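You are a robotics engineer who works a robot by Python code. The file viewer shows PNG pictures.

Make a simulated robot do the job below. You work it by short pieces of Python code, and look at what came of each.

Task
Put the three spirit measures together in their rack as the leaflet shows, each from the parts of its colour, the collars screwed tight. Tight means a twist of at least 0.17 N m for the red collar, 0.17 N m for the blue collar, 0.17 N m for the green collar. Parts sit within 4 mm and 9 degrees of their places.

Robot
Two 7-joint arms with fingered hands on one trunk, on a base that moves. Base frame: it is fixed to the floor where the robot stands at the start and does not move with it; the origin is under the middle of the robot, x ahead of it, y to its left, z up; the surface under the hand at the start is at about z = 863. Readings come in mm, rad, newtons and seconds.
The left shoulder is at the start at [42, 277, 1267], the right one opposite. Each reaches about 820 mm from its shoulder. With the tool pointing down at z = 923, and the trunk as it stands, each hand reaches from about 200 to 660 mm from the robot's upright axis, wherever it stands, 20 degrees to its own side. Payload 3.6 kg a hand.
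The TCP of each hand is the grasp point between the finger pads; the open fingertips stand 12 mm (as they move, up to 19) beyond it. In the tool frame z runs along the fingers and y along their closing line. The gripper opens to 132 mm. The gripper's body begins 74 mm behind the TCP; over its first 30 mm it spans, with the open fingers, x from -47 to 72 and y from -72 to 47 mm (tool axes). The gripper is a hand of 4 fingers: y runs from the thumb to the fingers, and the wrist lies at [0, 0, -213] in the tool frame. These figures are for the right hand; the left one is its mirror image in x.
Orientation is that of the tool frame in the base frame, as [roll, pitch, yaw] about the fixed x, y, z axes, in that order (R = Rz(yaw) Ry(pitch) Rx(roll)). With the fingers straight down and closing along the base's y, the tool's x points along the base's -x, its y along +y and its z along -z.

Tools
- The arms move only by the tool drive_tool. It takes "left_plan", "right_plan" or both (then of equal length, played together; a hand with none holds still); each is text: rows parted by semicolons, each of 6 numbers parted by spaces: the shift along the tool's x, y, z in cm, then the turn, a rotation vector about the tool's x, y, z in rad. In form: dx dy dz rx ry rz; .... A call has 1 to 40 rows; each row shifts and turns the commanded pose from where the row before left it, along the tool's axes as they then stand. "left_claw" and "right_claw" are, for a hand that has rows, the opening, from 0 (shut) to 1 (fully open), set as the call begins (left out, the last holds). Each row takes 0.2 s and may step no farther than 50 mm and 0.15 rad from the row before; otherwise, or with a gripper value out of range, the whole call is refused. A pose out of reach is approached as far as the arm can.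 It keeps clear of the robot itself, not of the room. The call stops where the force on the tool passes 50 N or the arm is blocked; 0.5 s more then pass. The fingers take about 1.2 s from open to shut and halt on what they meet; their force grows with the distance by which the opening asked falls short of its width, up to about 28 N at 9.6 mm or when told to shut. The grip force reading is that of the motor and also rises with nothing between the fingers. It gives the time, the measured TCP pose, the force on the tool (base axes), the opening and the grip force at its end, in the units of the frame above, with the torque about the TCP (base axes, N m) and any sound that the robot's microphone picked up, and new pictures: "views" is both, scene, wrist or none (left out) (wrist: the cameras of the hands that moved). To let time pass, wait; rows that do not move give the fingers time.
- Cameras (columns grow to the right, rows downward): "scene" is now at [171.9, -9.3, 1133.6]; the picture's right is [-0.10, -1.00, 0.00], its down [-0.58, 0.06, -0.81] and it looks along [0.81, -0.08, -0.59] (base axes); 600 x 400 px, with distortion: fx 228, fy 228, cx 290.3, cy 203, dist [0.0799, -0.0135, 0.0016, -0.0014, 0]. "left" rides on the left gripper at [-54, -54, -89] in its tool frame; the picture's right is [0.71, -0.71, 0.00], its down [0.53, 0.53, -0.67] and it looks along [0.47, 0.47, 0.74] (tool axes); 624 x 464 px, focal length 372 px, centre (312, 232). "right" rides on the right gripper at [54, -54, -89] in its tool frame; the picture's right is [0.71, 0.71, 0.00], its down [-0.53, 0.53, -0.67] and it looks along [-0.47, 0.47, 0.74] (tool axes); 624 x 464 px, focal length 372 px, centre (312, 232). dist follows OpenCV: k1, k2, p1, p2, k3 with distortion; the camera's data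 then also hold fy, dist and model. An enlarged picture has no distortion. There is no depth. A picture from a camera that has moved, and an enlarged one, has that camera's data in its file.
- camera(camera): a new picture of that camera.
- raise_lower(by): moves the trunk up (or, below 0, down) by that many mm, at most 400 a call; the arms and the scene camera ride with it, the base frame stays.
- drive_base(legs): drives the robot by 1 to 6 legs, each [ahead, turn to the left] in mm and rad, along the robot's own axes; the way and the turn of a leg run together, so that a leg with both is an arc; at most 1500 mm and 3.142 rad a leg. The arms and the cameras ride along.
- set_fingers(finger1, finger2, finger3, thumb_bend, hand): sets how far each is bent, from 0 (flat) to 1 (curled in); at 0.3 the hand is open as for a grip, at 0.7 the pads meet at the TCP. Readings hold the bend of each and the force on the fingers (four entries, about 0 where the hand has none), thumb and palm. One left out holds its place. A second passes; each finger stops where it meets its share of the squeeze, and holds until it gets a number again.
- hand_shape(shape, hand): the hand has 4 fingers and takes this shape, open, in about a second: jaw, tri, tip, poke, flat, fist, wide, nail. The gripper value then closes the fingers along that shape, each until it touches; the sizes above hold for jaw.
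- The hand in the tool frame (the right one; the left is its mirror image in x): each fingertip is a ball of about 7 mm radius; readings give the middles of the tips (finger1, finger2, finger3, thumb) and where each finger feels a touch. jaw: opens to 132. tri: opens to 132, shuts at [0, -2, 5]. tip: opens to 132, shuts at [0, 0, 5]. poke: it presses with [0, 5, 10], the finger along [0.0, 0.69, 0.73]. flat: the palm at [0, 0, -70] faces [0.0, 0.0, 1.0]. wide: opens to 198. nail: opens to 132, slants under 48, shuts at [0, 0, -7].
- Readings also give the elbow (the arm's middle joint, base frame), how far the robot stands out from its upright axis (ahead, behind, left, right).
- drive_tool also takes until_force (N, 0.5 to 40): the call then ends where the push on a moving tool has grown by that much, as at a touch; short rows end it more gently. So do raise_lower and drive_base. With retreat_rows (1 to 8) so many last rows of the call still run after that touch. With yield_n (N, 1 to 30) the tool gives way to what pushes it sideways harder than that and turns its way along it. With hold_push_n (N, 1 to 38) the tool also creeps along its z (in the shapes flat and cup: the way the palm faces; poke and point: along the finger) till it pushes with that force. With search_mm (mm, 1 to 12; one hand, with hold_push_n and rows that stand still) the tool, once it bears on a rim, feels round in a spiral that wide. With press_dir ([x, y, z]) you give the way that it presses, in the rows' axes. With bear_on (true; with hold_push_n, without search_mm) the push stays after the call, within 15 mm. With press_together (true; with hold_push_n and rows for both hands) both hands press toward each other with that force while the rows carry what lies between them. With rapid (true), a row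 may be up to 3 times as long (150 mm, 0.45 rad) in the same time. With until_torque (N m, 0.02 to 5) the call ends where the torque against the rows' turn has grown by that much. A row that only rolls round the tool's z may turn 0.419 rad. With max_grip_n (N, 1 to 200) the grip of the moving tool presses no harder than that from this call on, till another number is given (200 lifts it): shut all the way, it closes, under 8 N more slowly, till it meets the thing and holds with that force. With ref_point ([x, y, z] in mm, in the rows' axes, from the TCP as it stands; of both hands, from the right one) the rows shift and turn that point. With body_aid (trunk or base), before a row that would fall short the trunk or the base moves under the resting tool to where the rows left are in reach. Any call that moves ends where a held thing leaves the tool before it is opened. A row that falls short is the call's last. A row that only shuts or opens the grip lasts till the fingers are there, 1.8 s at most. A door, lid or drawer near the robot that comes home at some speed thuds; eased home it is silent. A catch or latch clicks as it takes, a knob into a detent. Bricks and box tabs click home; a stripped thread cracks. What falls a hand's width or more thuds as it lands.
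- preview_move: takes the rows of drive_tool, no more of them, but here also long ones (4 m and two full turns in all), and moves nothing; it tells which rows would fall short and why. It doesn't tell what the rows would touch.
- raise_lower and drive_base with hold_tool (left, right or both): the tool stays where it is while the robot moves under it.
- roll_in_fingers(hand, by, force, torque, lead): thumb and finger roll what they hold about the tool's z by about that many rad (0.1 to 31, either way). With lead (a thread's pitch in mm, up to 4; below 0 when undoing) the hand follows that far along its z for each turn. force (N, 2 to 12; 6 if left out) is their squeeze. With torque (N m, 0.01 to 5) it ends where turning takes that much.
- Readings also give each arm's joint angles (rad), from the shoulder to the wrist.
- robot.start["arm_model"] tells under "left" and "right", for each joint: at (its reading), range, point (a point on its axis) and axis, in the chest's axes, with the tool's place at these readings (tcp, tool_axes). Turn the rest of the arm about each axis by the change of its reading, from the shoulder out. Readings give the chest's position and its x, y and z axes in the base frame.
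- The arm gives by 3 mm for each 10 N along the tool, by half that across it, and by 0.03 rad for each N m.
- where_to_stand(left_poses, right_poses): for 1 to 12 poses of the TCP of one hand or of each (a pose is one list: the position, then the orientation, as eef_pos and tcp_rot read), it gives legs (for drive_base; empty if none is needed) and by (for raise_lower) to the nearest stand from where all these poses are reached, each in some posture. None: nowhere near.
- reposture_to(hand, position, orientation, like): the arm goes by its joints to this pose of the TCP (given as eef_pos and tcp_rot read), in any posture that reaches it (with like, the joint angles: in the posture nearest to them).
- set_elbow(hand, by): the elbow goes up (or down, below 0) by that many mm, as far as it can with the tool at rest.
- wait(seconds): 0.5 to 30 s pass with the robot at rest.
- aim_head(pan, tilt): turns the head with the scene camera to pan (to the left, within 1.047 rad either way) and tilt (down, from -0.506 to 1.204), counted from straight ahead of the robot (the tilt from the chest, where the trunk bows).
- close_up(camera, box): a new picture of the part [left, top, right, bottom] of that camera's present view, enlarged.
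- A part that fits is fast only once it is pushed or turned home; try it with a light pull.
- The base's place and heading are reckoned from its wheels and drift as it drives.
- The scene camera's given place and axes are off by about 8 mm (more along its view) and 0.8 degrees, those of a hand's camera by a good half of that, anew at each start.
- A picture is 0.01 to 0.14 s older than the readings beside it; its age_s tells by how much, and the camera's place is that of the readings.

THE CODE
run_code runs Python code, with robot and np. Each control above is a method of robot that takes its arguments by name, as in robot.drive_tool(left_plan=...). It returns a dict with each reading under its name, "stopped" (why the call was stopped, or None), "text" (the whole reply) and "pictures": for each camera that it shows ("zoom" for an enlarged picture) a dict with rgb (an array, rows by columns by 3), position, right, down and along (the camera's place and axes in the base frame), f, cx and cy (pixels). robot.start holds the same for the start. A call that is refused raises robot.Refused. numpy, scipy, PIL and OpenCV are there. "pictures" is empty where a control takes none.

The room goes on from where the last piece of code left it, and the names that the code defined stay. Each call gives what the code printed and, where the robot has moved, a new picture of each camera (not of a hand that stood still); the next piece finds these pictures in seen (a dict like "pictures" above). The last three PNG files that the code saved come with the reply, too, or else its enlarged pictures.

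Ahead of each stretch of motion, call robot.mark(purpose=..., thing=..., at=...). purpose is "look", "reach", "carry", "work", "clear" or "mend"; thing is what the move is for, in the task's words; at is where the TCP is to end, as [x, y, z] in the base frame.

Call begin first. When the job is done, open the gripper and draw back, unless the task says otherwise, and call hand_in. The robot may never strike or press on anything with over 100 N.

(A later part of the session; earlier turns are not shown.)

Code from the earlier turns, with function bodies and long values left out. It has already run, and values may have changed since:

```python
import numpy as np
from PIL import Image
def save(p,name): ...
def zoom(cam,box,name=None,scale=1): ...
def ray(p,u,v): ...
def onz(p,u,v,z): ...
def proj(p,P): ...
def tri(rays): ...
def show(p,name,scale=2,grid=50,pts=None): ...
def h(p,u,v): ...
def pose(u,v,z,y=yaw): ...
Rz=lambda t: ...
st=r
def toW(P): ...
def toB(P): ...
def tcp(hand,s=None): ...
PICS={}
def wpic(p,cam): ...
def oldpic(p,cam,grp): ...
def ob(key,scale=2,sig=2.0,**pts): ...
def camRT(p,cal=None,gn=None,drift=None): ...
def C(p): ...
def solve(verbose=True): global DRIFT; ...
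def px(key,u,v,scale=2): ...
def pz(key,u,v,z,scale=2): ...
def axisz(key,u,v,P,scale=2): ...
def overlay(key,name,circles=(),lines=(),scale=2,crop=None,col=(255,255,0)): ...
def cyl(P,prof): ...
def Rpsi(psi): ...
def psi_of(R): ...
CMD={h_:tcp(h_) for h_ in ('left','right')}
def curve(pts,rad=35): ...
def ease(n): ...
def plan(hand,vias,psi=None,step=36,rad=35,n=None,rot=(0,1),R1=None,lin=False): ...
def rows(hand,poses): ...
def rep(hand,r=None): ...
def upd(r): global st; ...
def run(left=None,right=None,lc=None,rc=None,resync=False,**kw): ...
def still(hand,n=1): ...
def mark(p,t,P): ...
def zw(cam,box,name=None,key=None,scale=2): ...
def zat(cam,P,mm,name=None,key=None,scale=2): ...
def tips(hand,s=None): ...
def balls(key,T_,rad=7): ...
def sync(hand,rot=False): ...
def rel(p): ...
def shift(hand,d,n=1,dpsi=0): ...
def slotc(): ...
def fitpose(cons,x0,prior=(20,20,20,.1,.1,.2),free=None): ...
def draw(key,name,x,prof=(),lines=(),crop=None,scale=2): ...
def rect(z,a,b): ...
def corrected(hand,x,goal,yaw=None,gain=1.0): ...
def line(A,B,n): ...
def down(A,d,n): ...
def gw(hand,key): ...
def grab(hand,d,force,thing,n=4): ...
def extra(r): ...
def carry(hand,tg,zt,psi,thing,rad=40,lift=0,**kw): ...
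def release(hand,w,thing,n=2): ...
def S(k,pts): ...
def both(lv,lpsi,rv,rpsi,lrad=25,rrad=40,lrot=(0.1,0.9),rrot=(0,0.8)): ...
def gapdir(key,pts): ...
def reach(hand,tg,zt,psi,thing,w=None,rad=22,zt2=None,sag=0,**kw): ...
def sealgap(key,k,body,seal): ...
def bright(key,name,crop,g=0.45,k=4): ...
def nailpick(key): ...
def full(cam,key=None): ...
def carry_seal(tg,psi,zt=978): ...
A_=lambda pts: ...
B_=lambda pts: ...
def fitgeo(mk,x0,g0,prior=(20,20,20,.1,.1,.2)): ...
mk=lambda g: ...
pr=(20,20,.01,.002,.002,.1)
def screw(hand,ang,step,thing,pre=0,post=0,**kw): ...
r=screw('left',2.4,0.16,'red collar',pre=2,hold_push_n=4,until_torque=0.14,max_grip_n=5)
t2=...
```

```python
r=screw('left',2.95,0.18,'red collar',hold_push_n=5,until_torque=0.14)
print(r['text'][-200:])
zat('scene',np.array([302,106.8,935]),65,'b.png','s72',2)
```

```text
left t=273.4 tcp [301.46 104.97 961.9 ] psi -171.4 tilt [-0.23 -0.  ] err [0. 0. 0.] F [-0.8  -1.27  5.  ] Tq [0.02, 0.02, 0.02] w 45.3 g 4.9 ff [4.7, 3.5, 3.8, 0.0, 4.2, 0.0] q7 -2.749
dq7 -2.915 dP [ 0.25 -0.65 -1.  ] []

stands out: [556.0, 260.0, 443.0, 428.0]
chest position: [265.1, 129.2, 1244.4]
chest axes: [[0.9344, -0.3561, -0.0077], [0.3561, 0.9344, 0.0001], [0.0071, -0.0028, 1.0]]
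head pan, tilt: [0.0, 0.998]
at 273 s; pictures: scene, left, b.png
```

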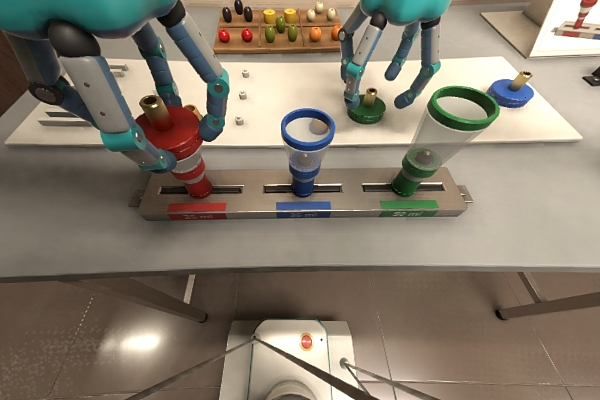

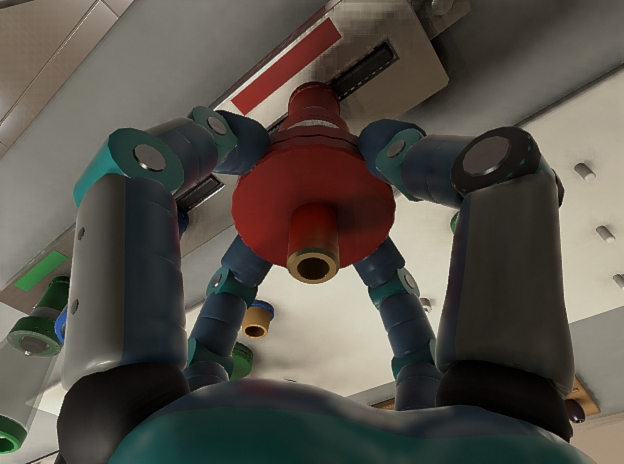

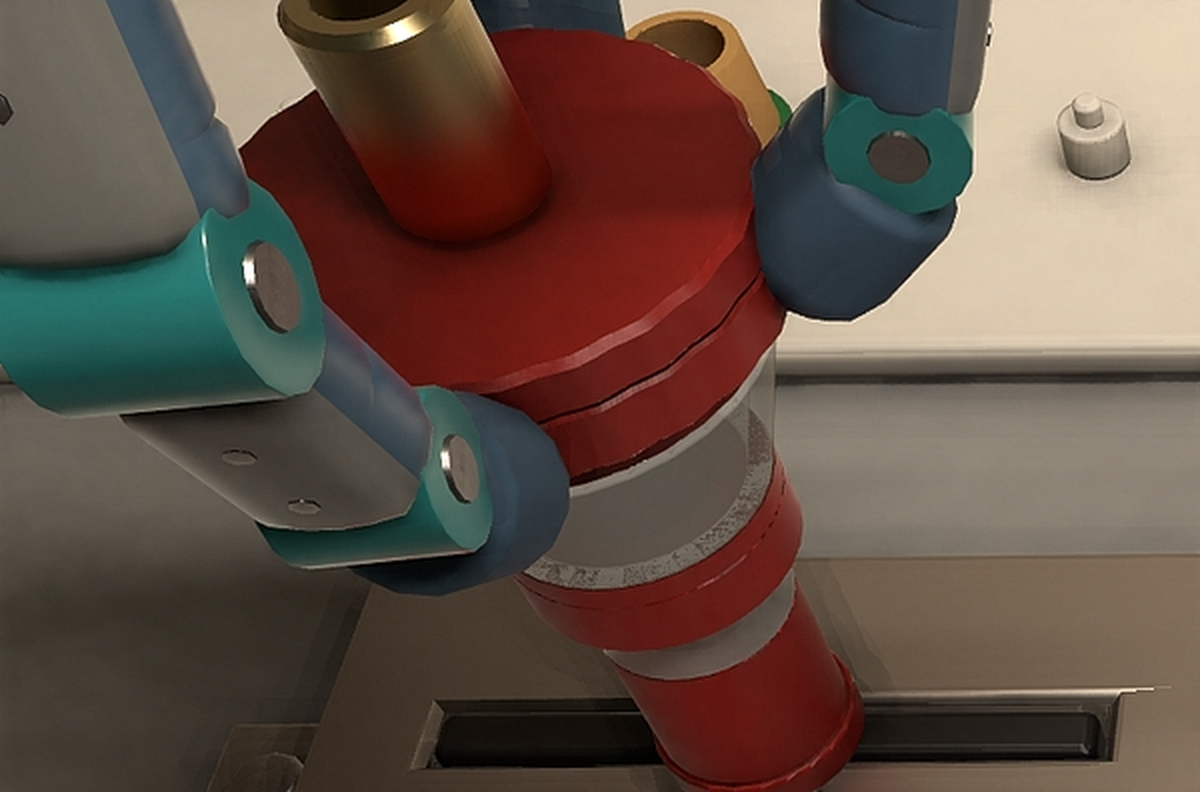

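```python
r=screw('left',-5.6,0.4,'red collar',pre=2,left_claw=60/132)
zat('scene',np.array([302,106.8,935]),65,'b.png','s73',1.5)
zat('left',np.array([302,106.8,955]),48,'a.png','l73',1.5)
print(gw('left','l73'))
```

```text
left t=278.4 tcp [303.58 106.73 959.8 ] psi 149.7 tilt [0.07 0.13] err [0. 0. 0.] F [ 0.29  0.64 -0.7 ] Tq [-0.01, -0.02, 0.04] w 60.6 g 0.1 ff [0.1, 0.0, 0.0, 0.0, 0.1, 0.1] q7 2.74
dq7 5.489 dP [ 2.11  1.76 -2.1 ] []
[302.8  103.5  954.69]
at 278 s; pictures: scene, left, b.png, a.png
```

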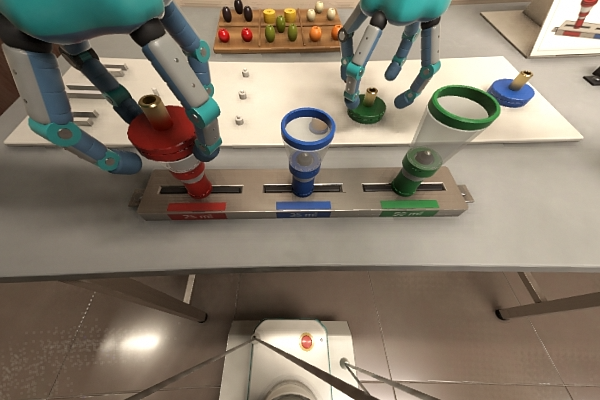

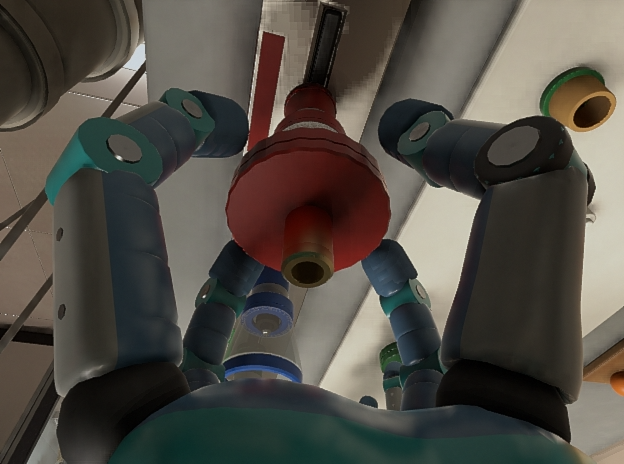

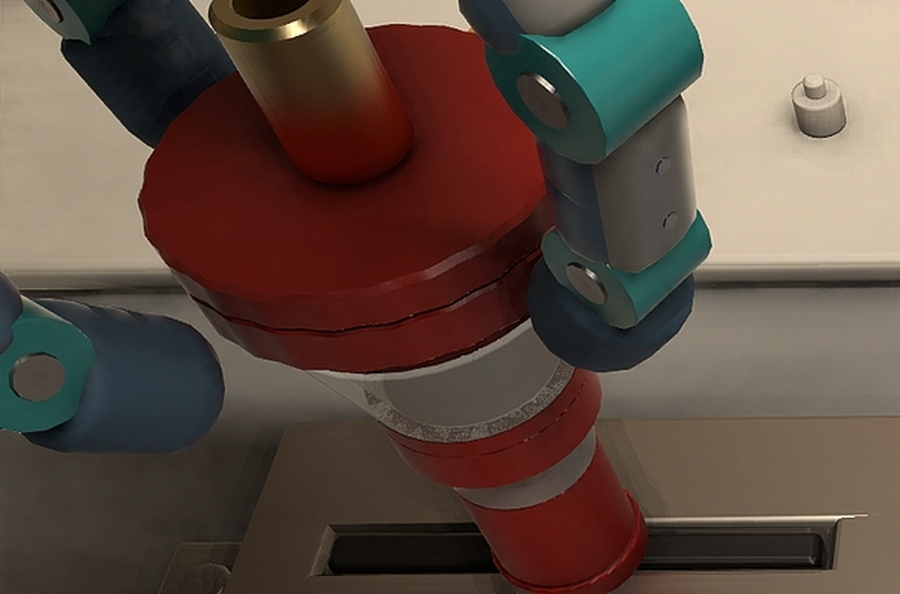

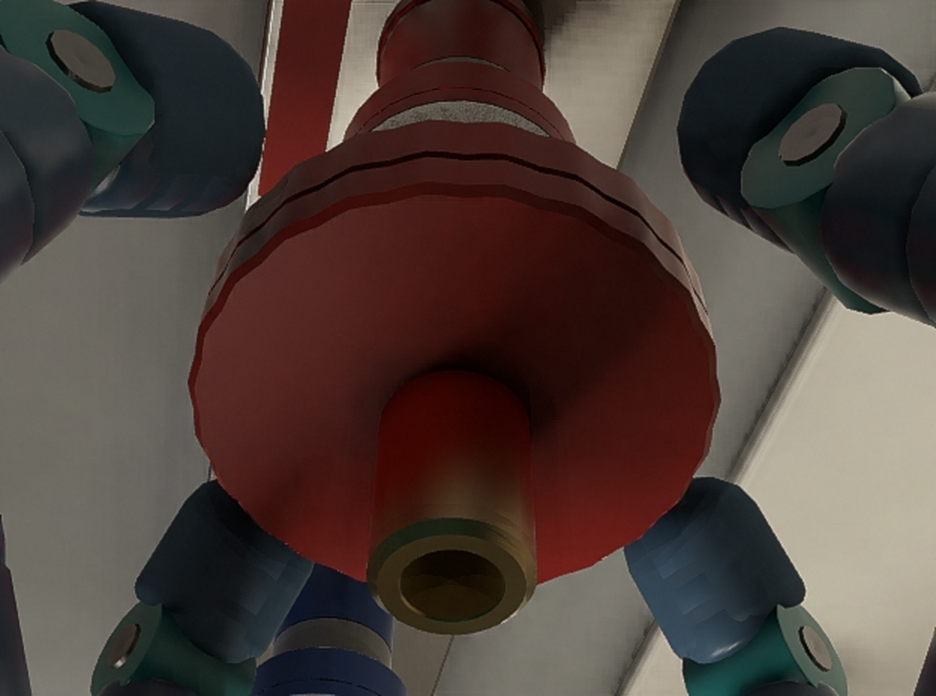

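```python
zat('scene',np.array([302,106.8,935]),65,'b.png','s73',2)
k1=fitpose([('l73','c',(12,26.2),S(1.5,[(188,385),(721,400),(470,184),(300,225),(620,228),(300,553),(610,556)])),('l73','c',(0,26.2),S(1.5,[(460,121),(350,146),(570,145)])),('l73','c',(34.5,6.2),S(1.5,[(452,532),(376,585),(527,587)]))],[302,104,949,0,0,0],prior=(20,20,3,.05,.05,.1))
print(k1[:3]-gw('left','l73'))
t1=fitpose([('l73','c',(-39.8,15.9),S(1.5,[(460,61),(380,88),(540,90)])),('l73','c',(-29,15.9),S(1.5,[(460,101),(385,122),(535,123)]))],[302,106.8,951,0,0,0],prior=pr)
```

```text
pose [301.89 102.9  950.14] deg [-0.48 -0.28  0.92] res mm [ 0.45  0.2   0.02 -0.26  0.18 -0.17 -0.22  0.06 -0.51 -0.    0.21  0.48  0.31]
[-0.92 -0.6  -4.56]
pose [302.02 102.29 951.  ] deg [0.01 0.   0.14] res mm [ 0.09  0.08  0.   -0.08 -0.09 -0.  ]
at 278 s; pictures: b.png
```

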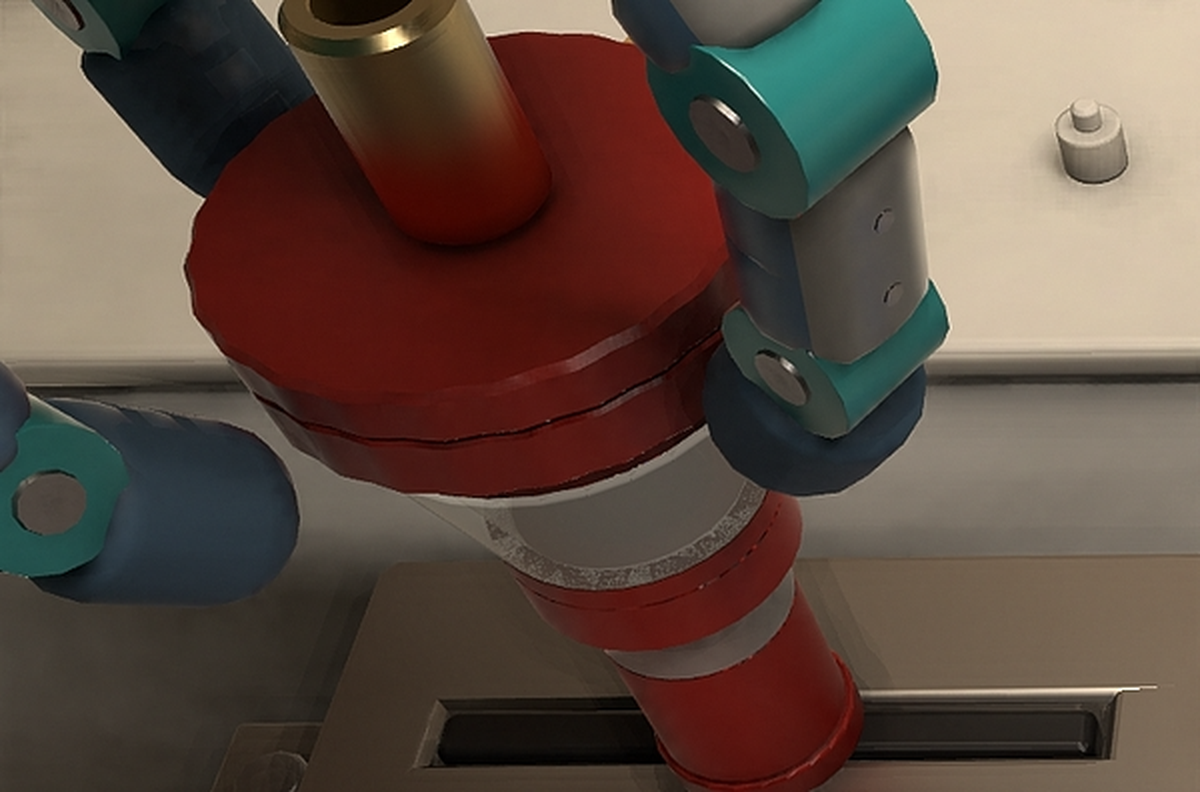

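```python
A=shift('left',[-0.9,-0.6,2.5])[0]
mark('work','red collar',A[0])
r=run(left=[A]*3,lc=0,max_grip_n=5,resync=True)
r=screw('left',5.5,0.17,'red collar',hold_push_n=3,until_torque=0.14)
print(r['text'][-200:])
zat('scene',np.array([302,106.8,935]),65,'b.png','s74',2)
```

```text
left t=279.5 tcp [302.54 104.95 961.6 ] psi 149.7 tilt [0.02 0.03] err [-0.14 -1.18 -0.7 ] F [ 0.18 -0.47  0.4 ] Tq [0.01, -0.01, 0.03] w 49.5 g 4.9 ff [3.6, 3.2, 3.6, 0.0, 3.2, 0.1] q7 2.745
left t=286.6 tcp [301.64 105.35 958.6 ] psi -166.1 tilt [ 0.06 -0.26] err [0. 0. 0.] F [ 0.61 -0.2   2.5 ] Tq [-0.01, 0.0, 0.02] w 50.4 g 5.7 ff [4.3, 4.0, 4.3, 0.0, 4.2, 0.1] q7 -2.655
dq7 -5.400 dP [-0.9   0.41 -3.  ] []
62]
stands out: [556.0, 260.0, 447.0, 428.0]
chest position: [266.1, 130.7, 1242.7]
chest axes: [[0.9344, -0.3561, -0.0079], [0.3561, 0.9344, 0.0], [0.0074, -0.0028, 1.0]]
head pan, tilt: [0.0, 0.998]
at 287 s; pictures: scene, left, b.png
```

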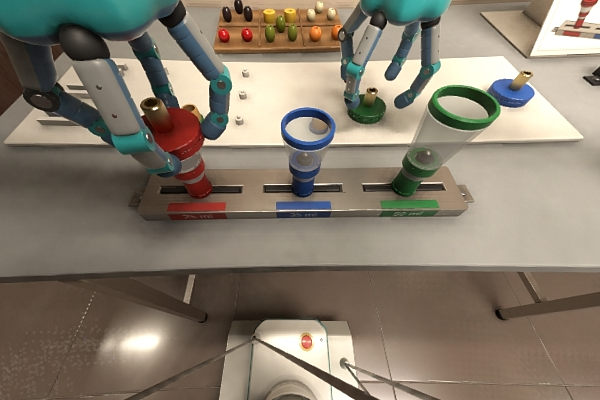

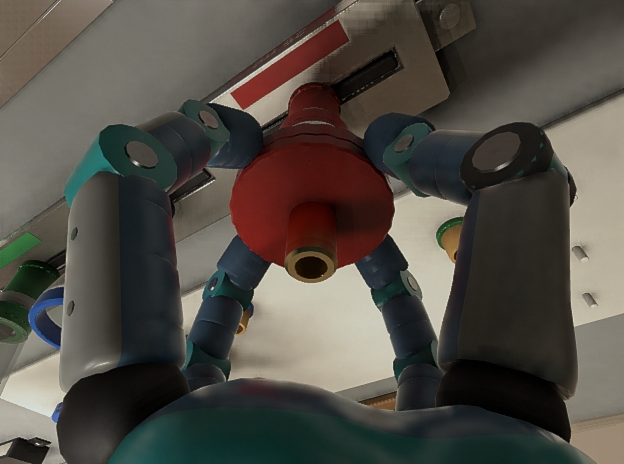

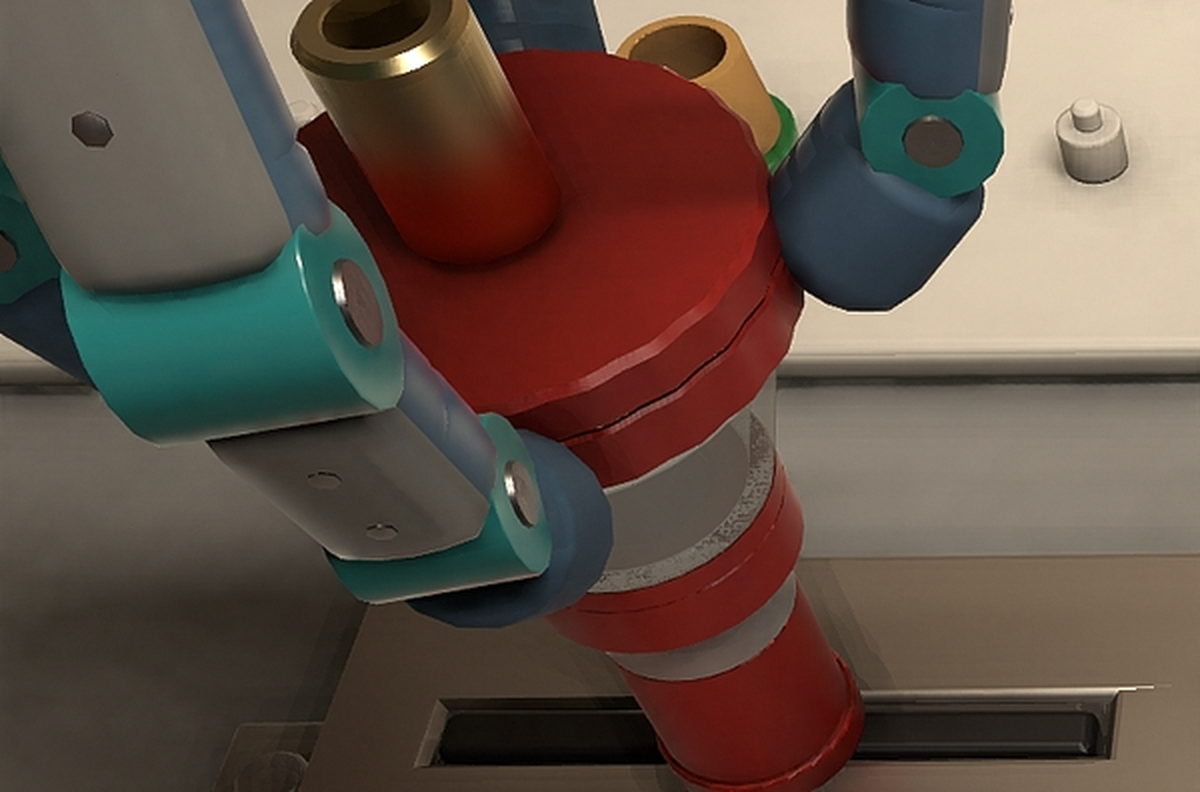

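```python
r=screw('left',-5.25,0.4,'red collar',pre=2,left_claw=60/132)
A=shift('left',[302.3,105.3,959.0]-tcp('left')[0])[0]
mark('work','red collar',A[0])
r=run(left=[A]*3,lc=0,max_grip_n=5,resync=True)
r=screw('left',5.2,0.135,'red collar',hold_push_n=3,until_torque=0.13)
print(r['text'][-300:])
zat('scene',np.array([302,106.8,935]),65,'b.png','s75',2)
```

```text
left t=290.8 tcp [302.88 107.43 957.9 ] psi 135.3 tilt [-0.19  0.14] err [0. 0. 0.] F [-0.34  0.62  0.9 ] Tq [-0.02, 0.02, 0.01] w 60.2 g 0.0 ff [0.1, 0.0, 0.0, 0.0, 0.1, 0.0] q7 2.477
dq7 5.132 dP [ 1.25  2.08 -0.7 ] []
left t=291.9 tcp [301.47 104.11 959.2 ] psi 134.9 tilt [-0.14  0.35] err [-0.83 -1.19  0.2 ] F [-0.83  0.22  0.6 ] Tq [0.03, 0.0, -0.02] w 50.0 g 5.4 ff [4.2, 4.3, 4.4, 0.0, 4.0, 0.1] q7 2.477
left t=300.2 tcp [300.72 103.83 956.2 ] psi -162.8 tilt [-0.08  0.07] err [0. 0. 0.] F [ 0.46 -0.36  5.3 ] Tq [-0.06, 0.01, 0.05] w 50.2 g 4.7 ff [4.6, 3.7, 5.0, 0.0, 4.0, 0.0] q7 -2.599
dq7 -5.076 dP [-0.75 -0.28 -3.  ] []
0.349, -5.76]
trunk travel left (down, up): [-522.0, 154.0]
robot x, y, heading: [263.6, 131.4, -0.362]
stands out: [556.0, 260.0, 446.0, 428.0]
chest position: [266.0, 130.8, 1243.1]
chest axes: [[0.9344, -0.3561, -0.0078], [0.3561, 0.9344, 0.0], [0.0072, -0.0028, 1.0]]
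head pan, tilt: [0.0, 0.998]
at 300 s; pictures: scene, left, b.png
```

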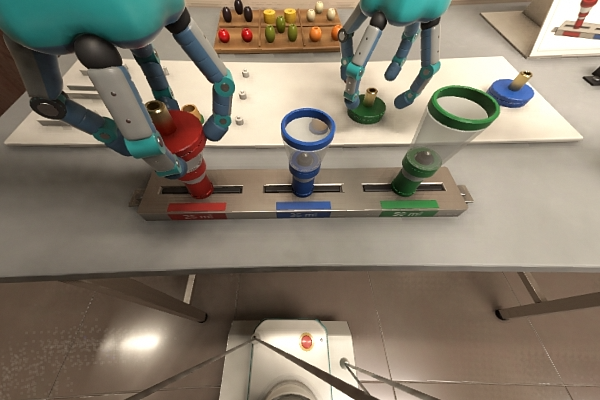

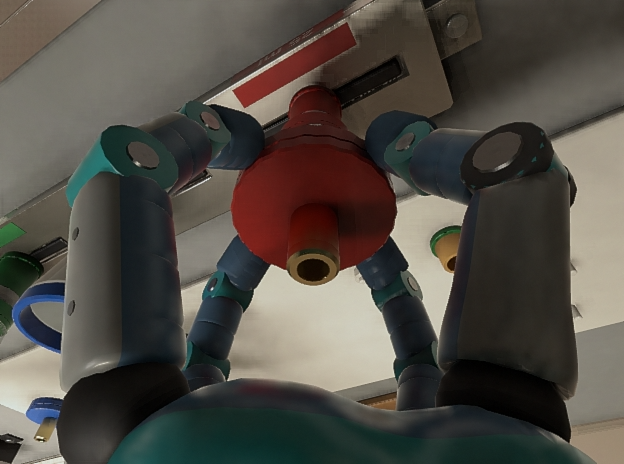

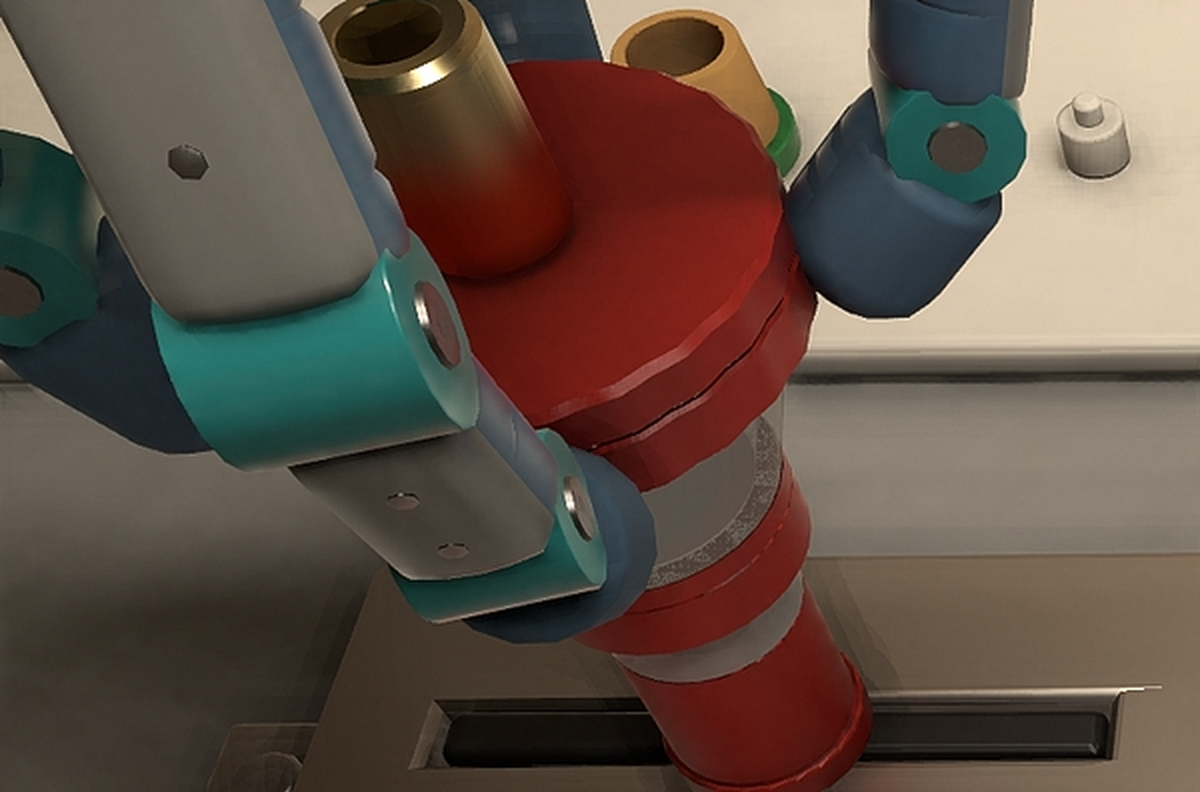

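```python
def rel(key,ch,col):
    t=fitpose([(key,'c',g,p) for g,p in ch],[302,106.8,951,0,0,0],prior=pr)
    k=fitpose([(key,'c',g,p) for g,p in col],[t[0],t[1],947,0,0,0],prior=(.2,.2,5,.005,.005,.1))
    print(key,'collar bottom below rim %.2f'%(951-k[2]))
rel('s73',[((-29,15.9),[(600,590),(520,563),(700,553),(760,500)]),((-39.8,15.9),[(560,630),(630,650),(730,617),(801,520)])],[((12,26.2),[(184,270),(260,130),(450,399),(580,364),(690,297),(560,32)]),((0,26.2),[(400,491),(500,496),(620,466)]),((34.5,7.2),[(340,55),(410,37)])])
rel('s74',[((-29,15.9),[(620,592),(700,558),(775,460)]),((-39.8,15.9),[(575,640),(640,652),(730,619),(803,522)])],[((12,26.2),[(560,402),(660,355),(740,280),(560,49),(700,86)]),((0,26.2),[(630,480),(720,424),(790,345)]),((34.5,7.2),[(355,81),(425,63)])])
rel('s75',[((-29,15.9),[(660,585),(710,558),(783,460)]),((-39.8,15.9),[(590,645),(650,654),(740,619),(810,525)])],[((12,26.2),[(560,420),(670,367),(755,290),(570,60),(715,98)]),((0,26.2),[(650,489),(735,435),(803,355)]),((34.5,7.2),[(370,96),(442,78)])])
zat('scene',np.array([302,106.8,915]),22,'a.png','s75b',2)
```

```text
pose [302.94 107.27 951.  ] deg [-0.01  0.   -0.31] res mm [ 0.44 -0.38 -0.34  0.06  0.1   0.31 -0.28  0.1 ]
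pose [302.61 107.48 948.5 ] deg [ 0.49 -0.8  -1.31] res mm [ 0.25  0.32 -0.28 -0.24  0.08  0.39  0.1   0.35  0.45  0.21  0.23]
s73 collar bottom below rim 2.50
pose [302.42 107.05 951.  ] deg [-0.01 -0.01  0.19] res mm [ 0.43 -0.29  0.21  0.06  0.18 -0.48  0.15]
pose [302.57 106.78 946.18] deg [ 0.37 -0.99  1.93] res mm [ 0.13  0.24  0.29  0.57  0.18 -0.12 -0.44  0.01  0.35  0.11]
s74 collar bottom below rim 4.82
pose [302.19 106.03 951.  ] deg [-0.   -0.    0.28] res mm [ 0.28 -0.23  0.22  0.06  0.24 -0.45  0.06]
pose [302.33 105.89 944.45] deg [ 0.23 -0.96 -0.97] res mm [ 0.15 -0.05  0.29  0.53  0.19 -0.19 -0.41 -0.05  0.41  0.3 ]
s75 collar bottom below rim 6.55
at 300 s; pictures: a.png
```

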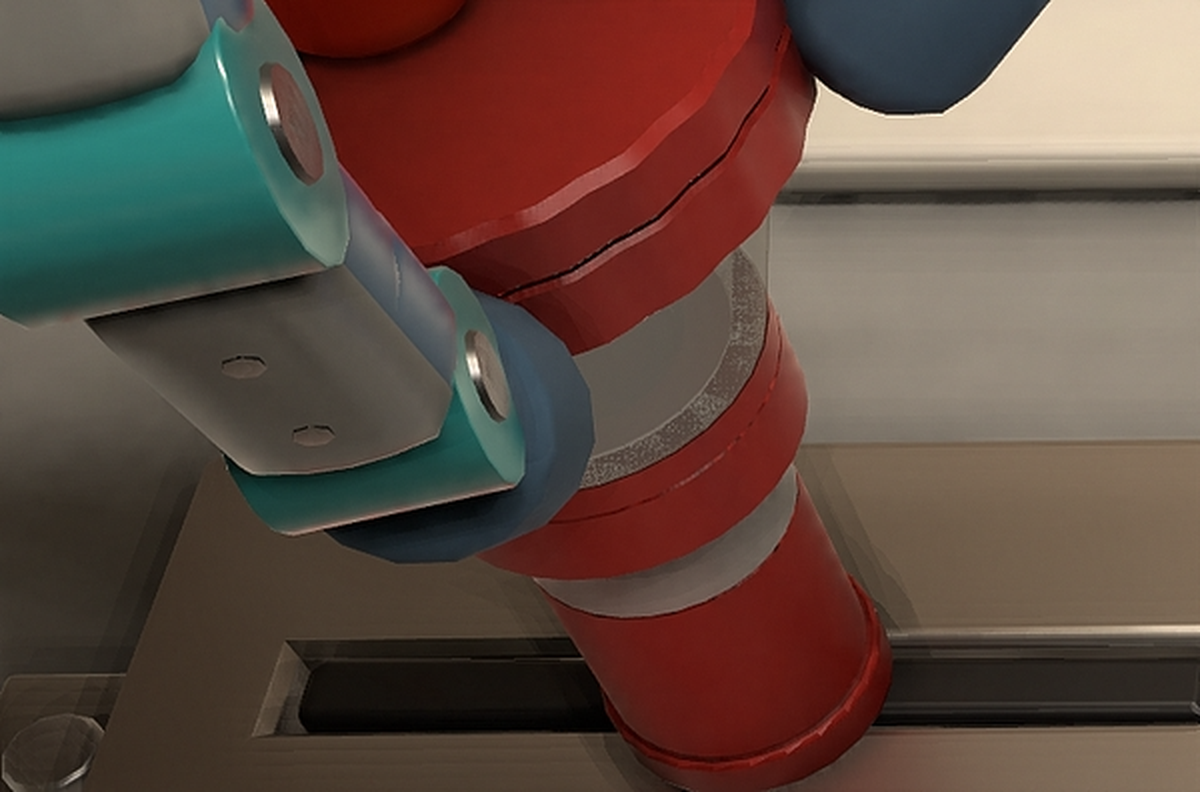

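```python
r=screw('left',0.32,0.05,'red collar',post=3,hold_push_n=3,until_torque=0.2)
print(r['text'][:900])
zat('scene',np.array([302,106.8,915]),22,'a.png','s76b',2)
```

```text
left t=302.7 tcp [300.83 103.55 956.5 ] psi 178.9 tilt [ 0.06 -0.09] err [0. 0. 0.] F [0.34 1.09 3.  ] Tq [-0.01, -0.07, 0.04] w 50.0 g 4.8 ff [4.4, 3.8, 4.5, 0.0, 4.4, 0.0] q7 -2.913
dq7 -0.314 dP [ 0.11 -0.28  0.3 ] [('left_mean force', [0.75, -0.24, 2.6])]
time_s: 302.7
left_eef_pos: [581.6, 121.7, 956.5]
left_tcp_rot: [3.14, -0.001, -0.382]
left_ft_force: [0.7, 0.9, 3.0]
left_mean force: [0.75, -0.24, 2.6]
left_wrist_torque: [-0.01, -0.07, 0.04]
left_width: 50.0
left_gripper_force: 4.8
left_shape: jaw
left_bend: [0.56, 0.56, 0.56, 0.55]
left_finger forces: [4.4, 3.8, 4.5, 0.0, 4.4, 0.0]
left_fingertips: [[-30.2, 0.3, 5.1], [0.3, 30.7, 3.8], [31.0, 0.1, 4.9], [-0.9, -31.0, 5.2]]
left_touch: [[-26.1, -0.1, 4.8], [0.6, 26.1, 3.8], [26.1, 0.5, 5.2], [-1.3, -26.6, 5.5]]
left_joint angles: [1.47, 0.705, -1.602, 2.206, -1.77, 1.278, -2.913]
left_elbow: [714.8, 364.0, 1263.0]
right_eef_pos: [647.3, -127.2, 912.8]
right_tcp_rot: [3.141, 0.001, -1.148]
right_ft_force: [0.3, 0.1, -0.6]
right_mean force: [-0.06, 0.1, -0.06]
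right_wrist_torque: [0.0, 0.01, 0.02]
right_width: 69.6
right_gripper_force: 0.0
right_shape: jaw
right_bend: [0.49, 0.49, 0.49,
at 303 s; pictures: scene, left, a.png
```

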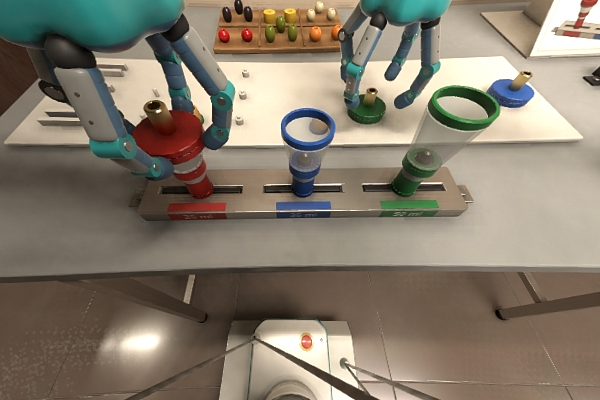

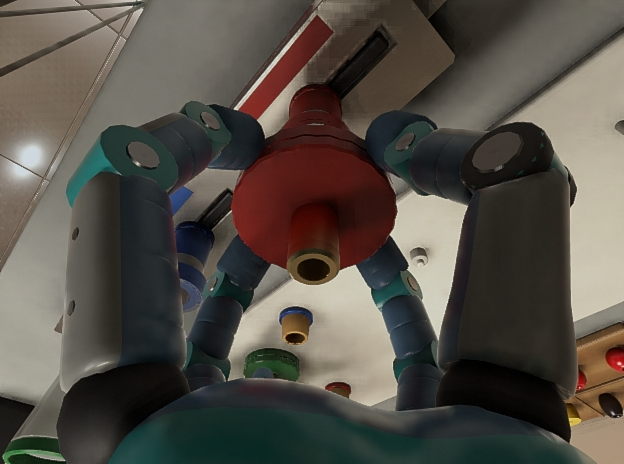

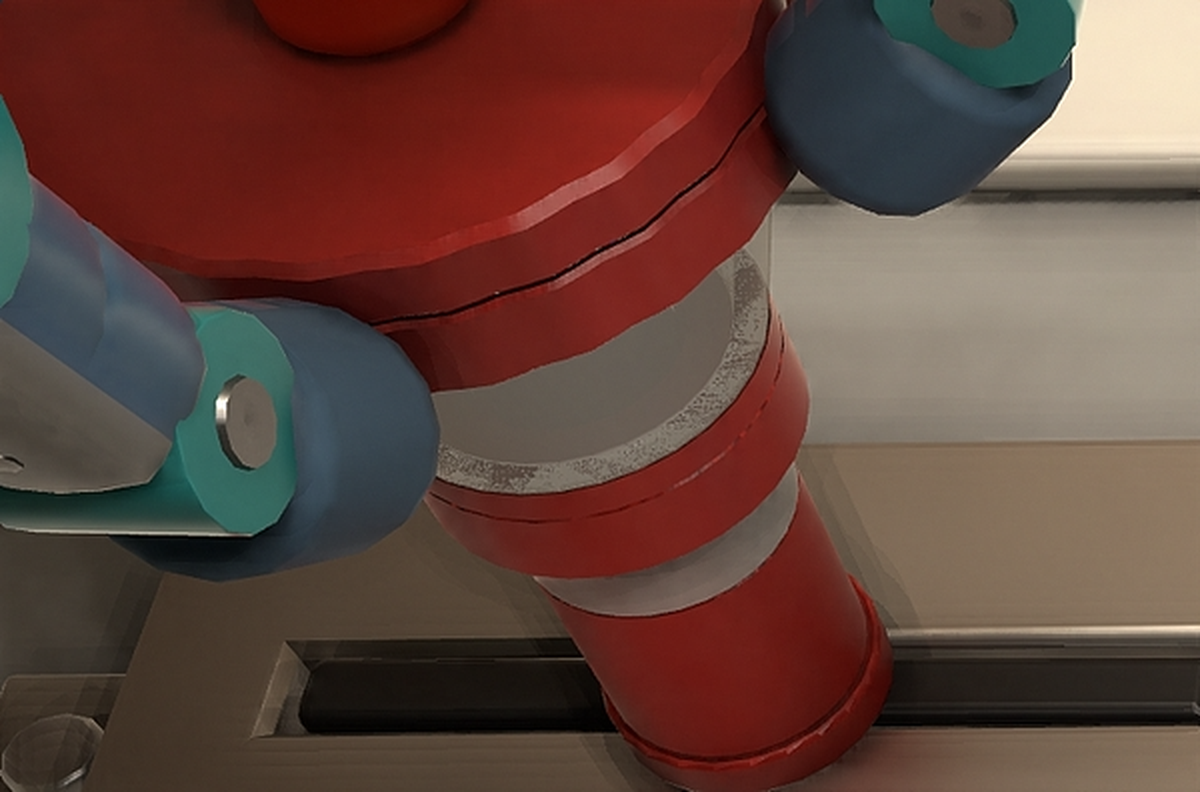

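```python
def crop(k,box,s,g=0.7):
    a=np.asarray(PICS[k]['rgb']).astype(float)/255
    im=Image.fromarray((255*a**g).astype('uint8')).crop(box); return im.resize((im.width*s,im.height*s),Image.BICUBIC)
box=(240,130,460,400)
W=Image.new('RGB',(220*4*2,270*4))
W.paste(crop('s75b',box,4),(0,0)); W.paste(crop('s76b',box,4),(880,0)); W.save('a.png')
```

```text
at 303 s; pictures: a.png
```

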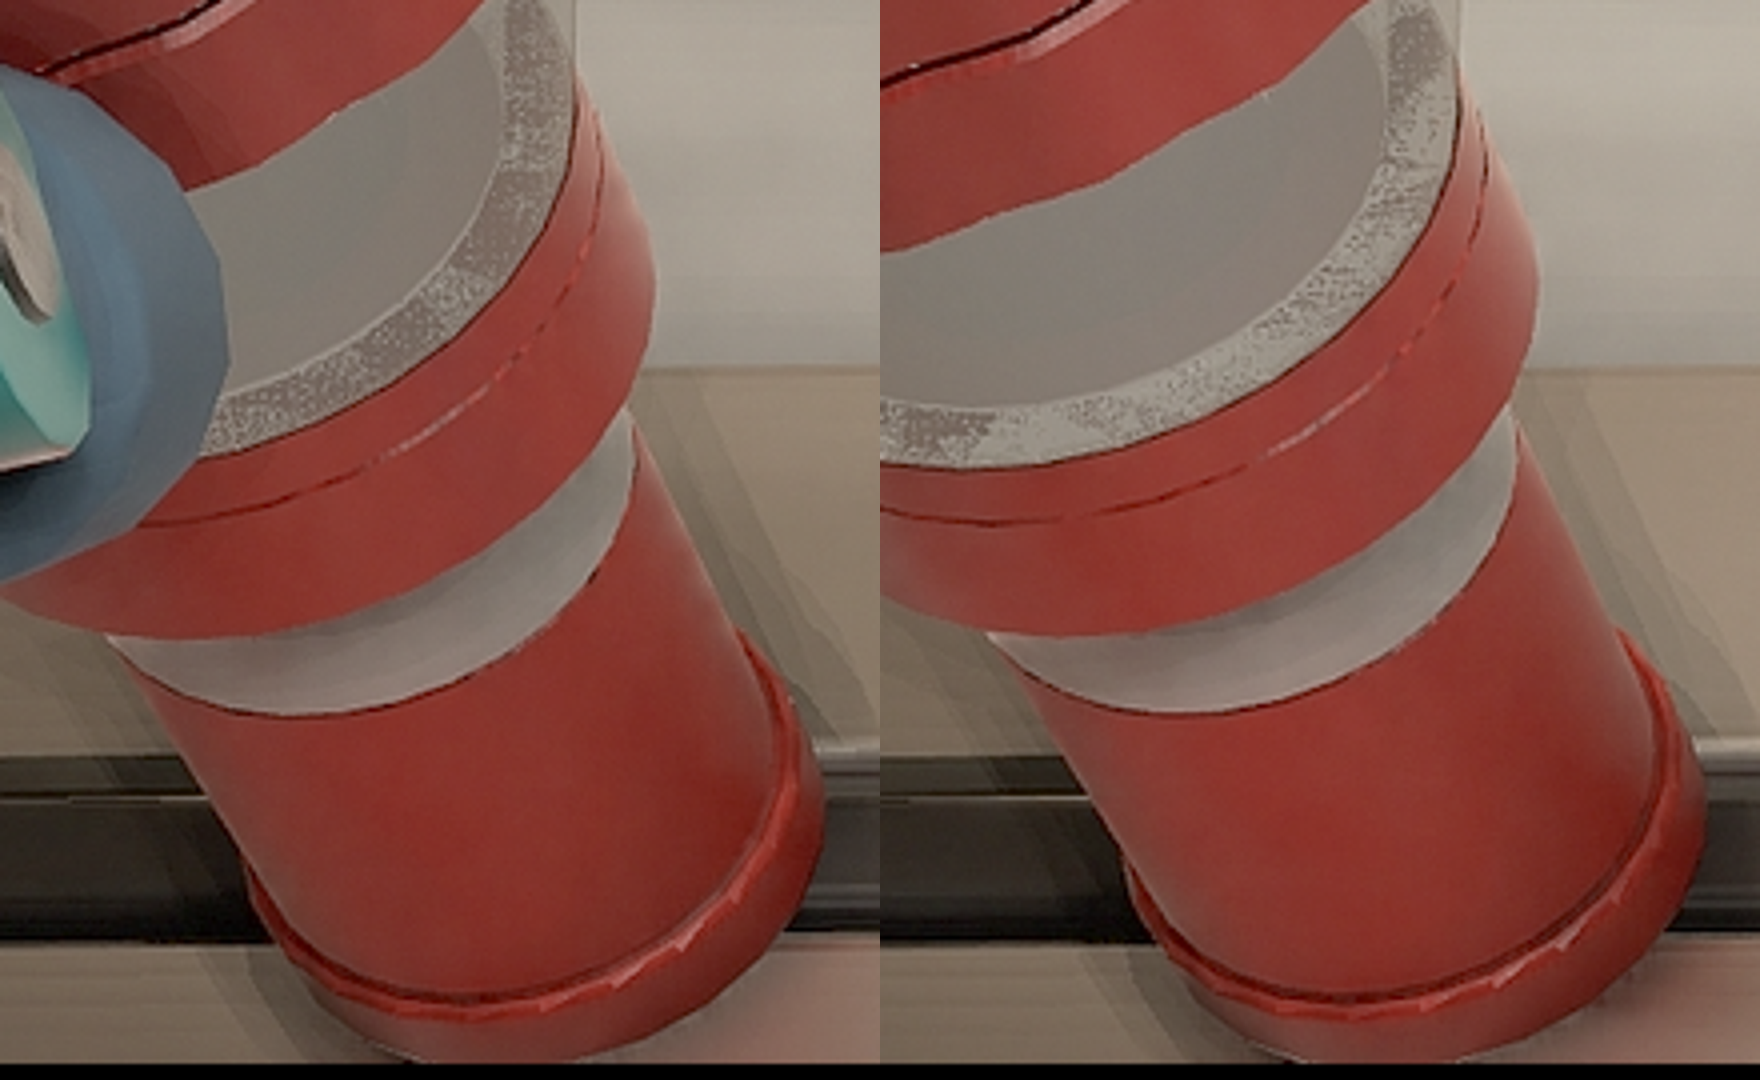

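```python
r=screw('left',-5.2,0.4,'red collar',pre=2,left_claw=60/132)
A=shift('left',[302.4,105.6,957.5]-tcp('left')[0])[0]
mark('work','red collar',A[0])
r=run(left=[A]*3,lc=0,max_grip_n=5,resync=True)
r=screw('left',4.8,0.12,'red collar',hold_push_n=3,until_torque=0.13)
print(r['text'][-300:])
zat('scene',np.array([302,106.8,935]),65,'b.png','s77',2)
```

```text
left t=306.8 tcp [300.76 104.27 956.2 ] psi 116.9 tilt [-0.21 -0.04] err [0. 0. 0.] F [ 0.78  1.04 -0.5 ] Tq [-0.04, 0.01, 0.01] w 59.4 g 0.1 ff [0.0, 0.0, 0.0, 0.1, 0.1, 0.0] q7 2.154
dq7 5.067 dP [-0.06  0.73 -0.3 ] []
left t=307.8 tcp [303.59 105.56 956.9 ] psi 116.6 tilt [-0.21 -0.04] err [ 1.19 -0.04 -0.6 ] F [-0.73  0.79 -0.3 ] Tq [-0.05, 0.01, -0.01] w 48.2 g 5.2 ff [4.3, 4.2, 4.4, 0.1, 3.4, 0.0] q7 2.145
left t=317.1 tcp [303.23 105.95 955.2 ] psi -158.6 tilt [-0.07  0.01] err [0. 0. 0.] F [ 0.07 -0.19  2.1 ] Tq [-0.01, -0.02, 0.12] w 48.6 g 5.1 ff [4.9, 4.2, 4.6, 0.0, 4.0, 0.0] q7 -2.536
dq7 -4.681 dP [-0.36  0.4  -1.7 ] []
24, -5.76]
trunk travel left (down, up): [-522.0, 154.0]
robot x, y, heading: [263.6, 131.4, -0.362]
stands out: [556.0, 260.0, 449.0, 428.0]
chest position: [266.0, 129.3, 1246.2]
chest axes: [[0.9344, -0.3561, -0.0076], [0.3561, 0.9344, 0.0001], [0.0071, -0.0028, 1.0]]
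head pan, tilt: [0.0, 0.998]
at 317 s; pictures: scene, left, b.png
```

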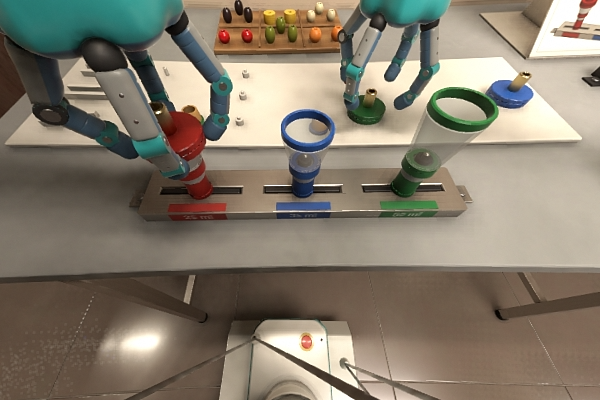

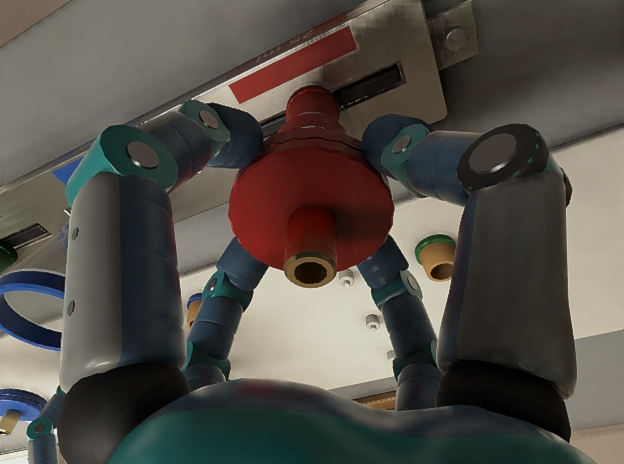

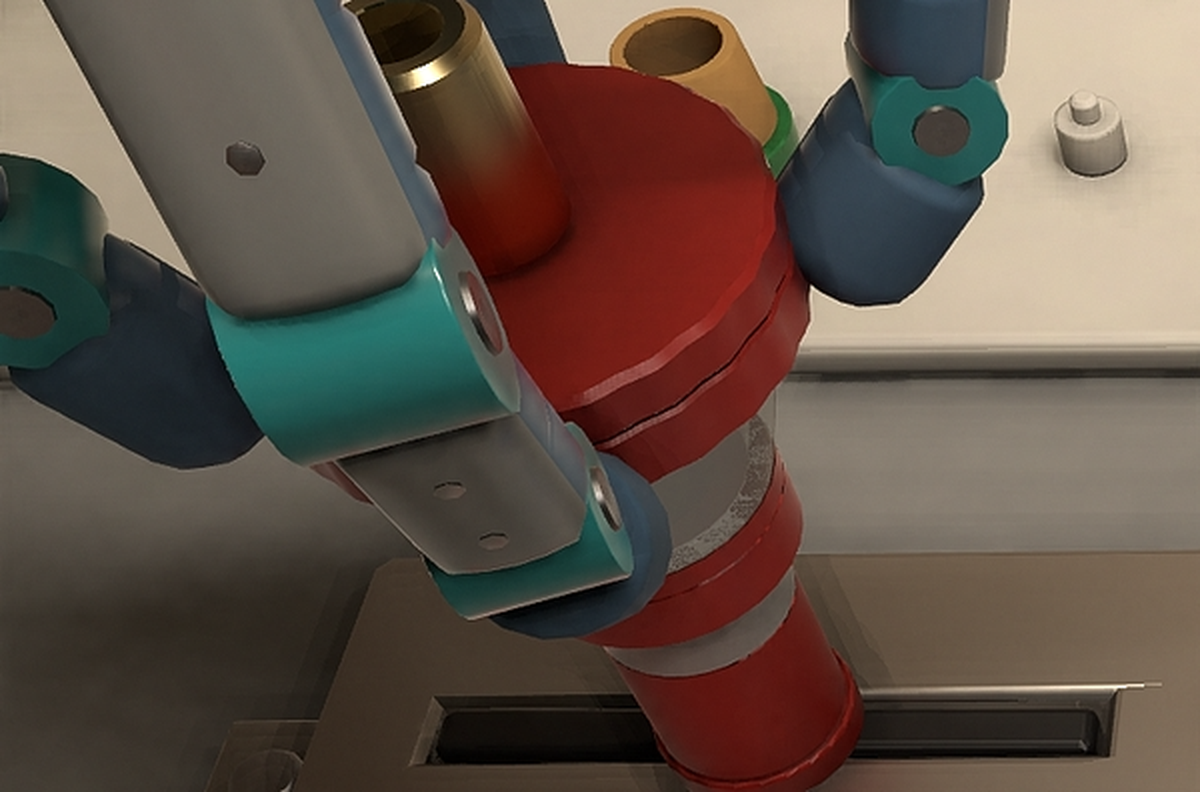

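```python
rel('s77',[((-29,15.9),[(680,568),(720,540),(775,455)]),((-39.8,15.9),[(590,641),(645,647),(730,615),(802,520)])],[((12,26.2),[(585,408),(670,365),(752,285),(570,63),(715,103)]),((0,26.2),[(660,478),(735,432),(797,355)]),((34.5,7.2),[(385,92),(442,76)])])
zat('scene',np.array([302,106.8,915]),22,'a.png','s77b',2)
rr=robot.camera(camera='left'); print([k for k in rr.keys()])
full('left','l77'); 
```

```text
pose [302.95 106.92 951.  ] deg [-0.   0.   0.4] res mm [ 0.18 -0.24  0.21  0.11  0.22 -0.36  0.06]
pose [303.09 106.62 944.06] deg [ 0.43 -0.57 -1.41] res mm [ 0.22  0.21  0.21  0.38  0.1  -0.28 -0.11 -0.03  0.05  0.1 ]
s77 collar bottom below rim 6.94
['stopped', 'text', 'taken', 'pictures']
at 317 s; pictures: a.png
```

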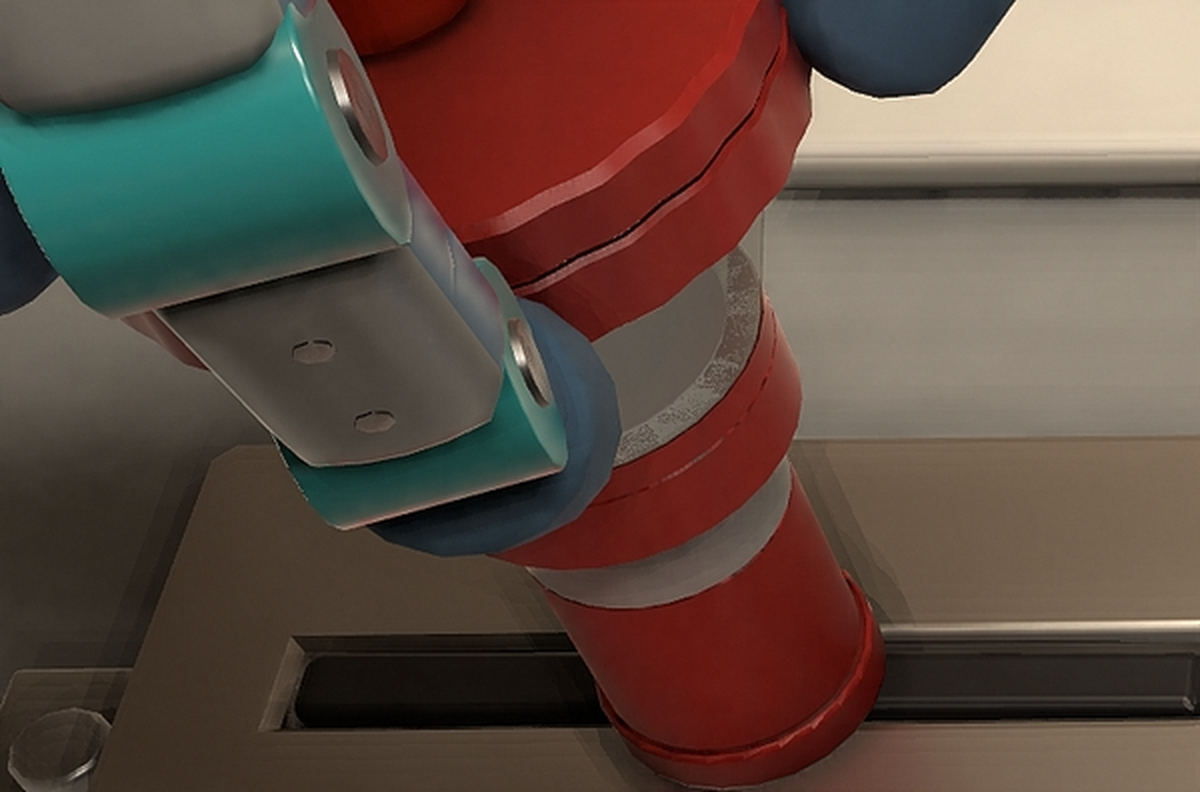

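```python
Pc=np.array([302.9,106.8,957]); zw('left',[222,100,402,235],None,'l77z')
r=screw('left',0.14,0.028,'red collar',pre=3,post=2,until_torque=0.13,max_grip_n=12)
zw('left',[222,100,402,235],None,'l78z')
zat('scene',np.array([302,106.8,915]),22,'b.png','s78b',2)
box=(240,110,460,400)
W=Image.new('RGB',(220*4*2,290*4))
W.paste(crop('s77b',box,4),(0,0)); W.paste(crop('s78b',box,4),(880,0)); W.save('a.png')
W=Image.new('RGB',(1248,2*600))
W.paste(crop('l77z',(0,0,624,300),2,0.55),(0,0)); W.paste(crop('l78z',(0,0,624,300),2,0.55),(0,600)); W.save('b.png')
```

```text
left t=319.2 tcp [302.09 105.84 954.  ] psi -166.2 tilt [-0.12  0.01] err [0. 0. 0.] F [ 0.24 -0.34  2.  ] Tq [0.02, -0.02, 0.12] w 48.1 g 12.1 ff [11.3, 10.6, 10.8, 0.0, 10.1, 0.1] q7 -2.67
dq7 -0.134 dP [-1.13 -0.11 -1.2 ] [('left_mean force', [-0.23, -0.52, 2.48])]
at 319 s; pictures: scene, left, a.png, b.png
```

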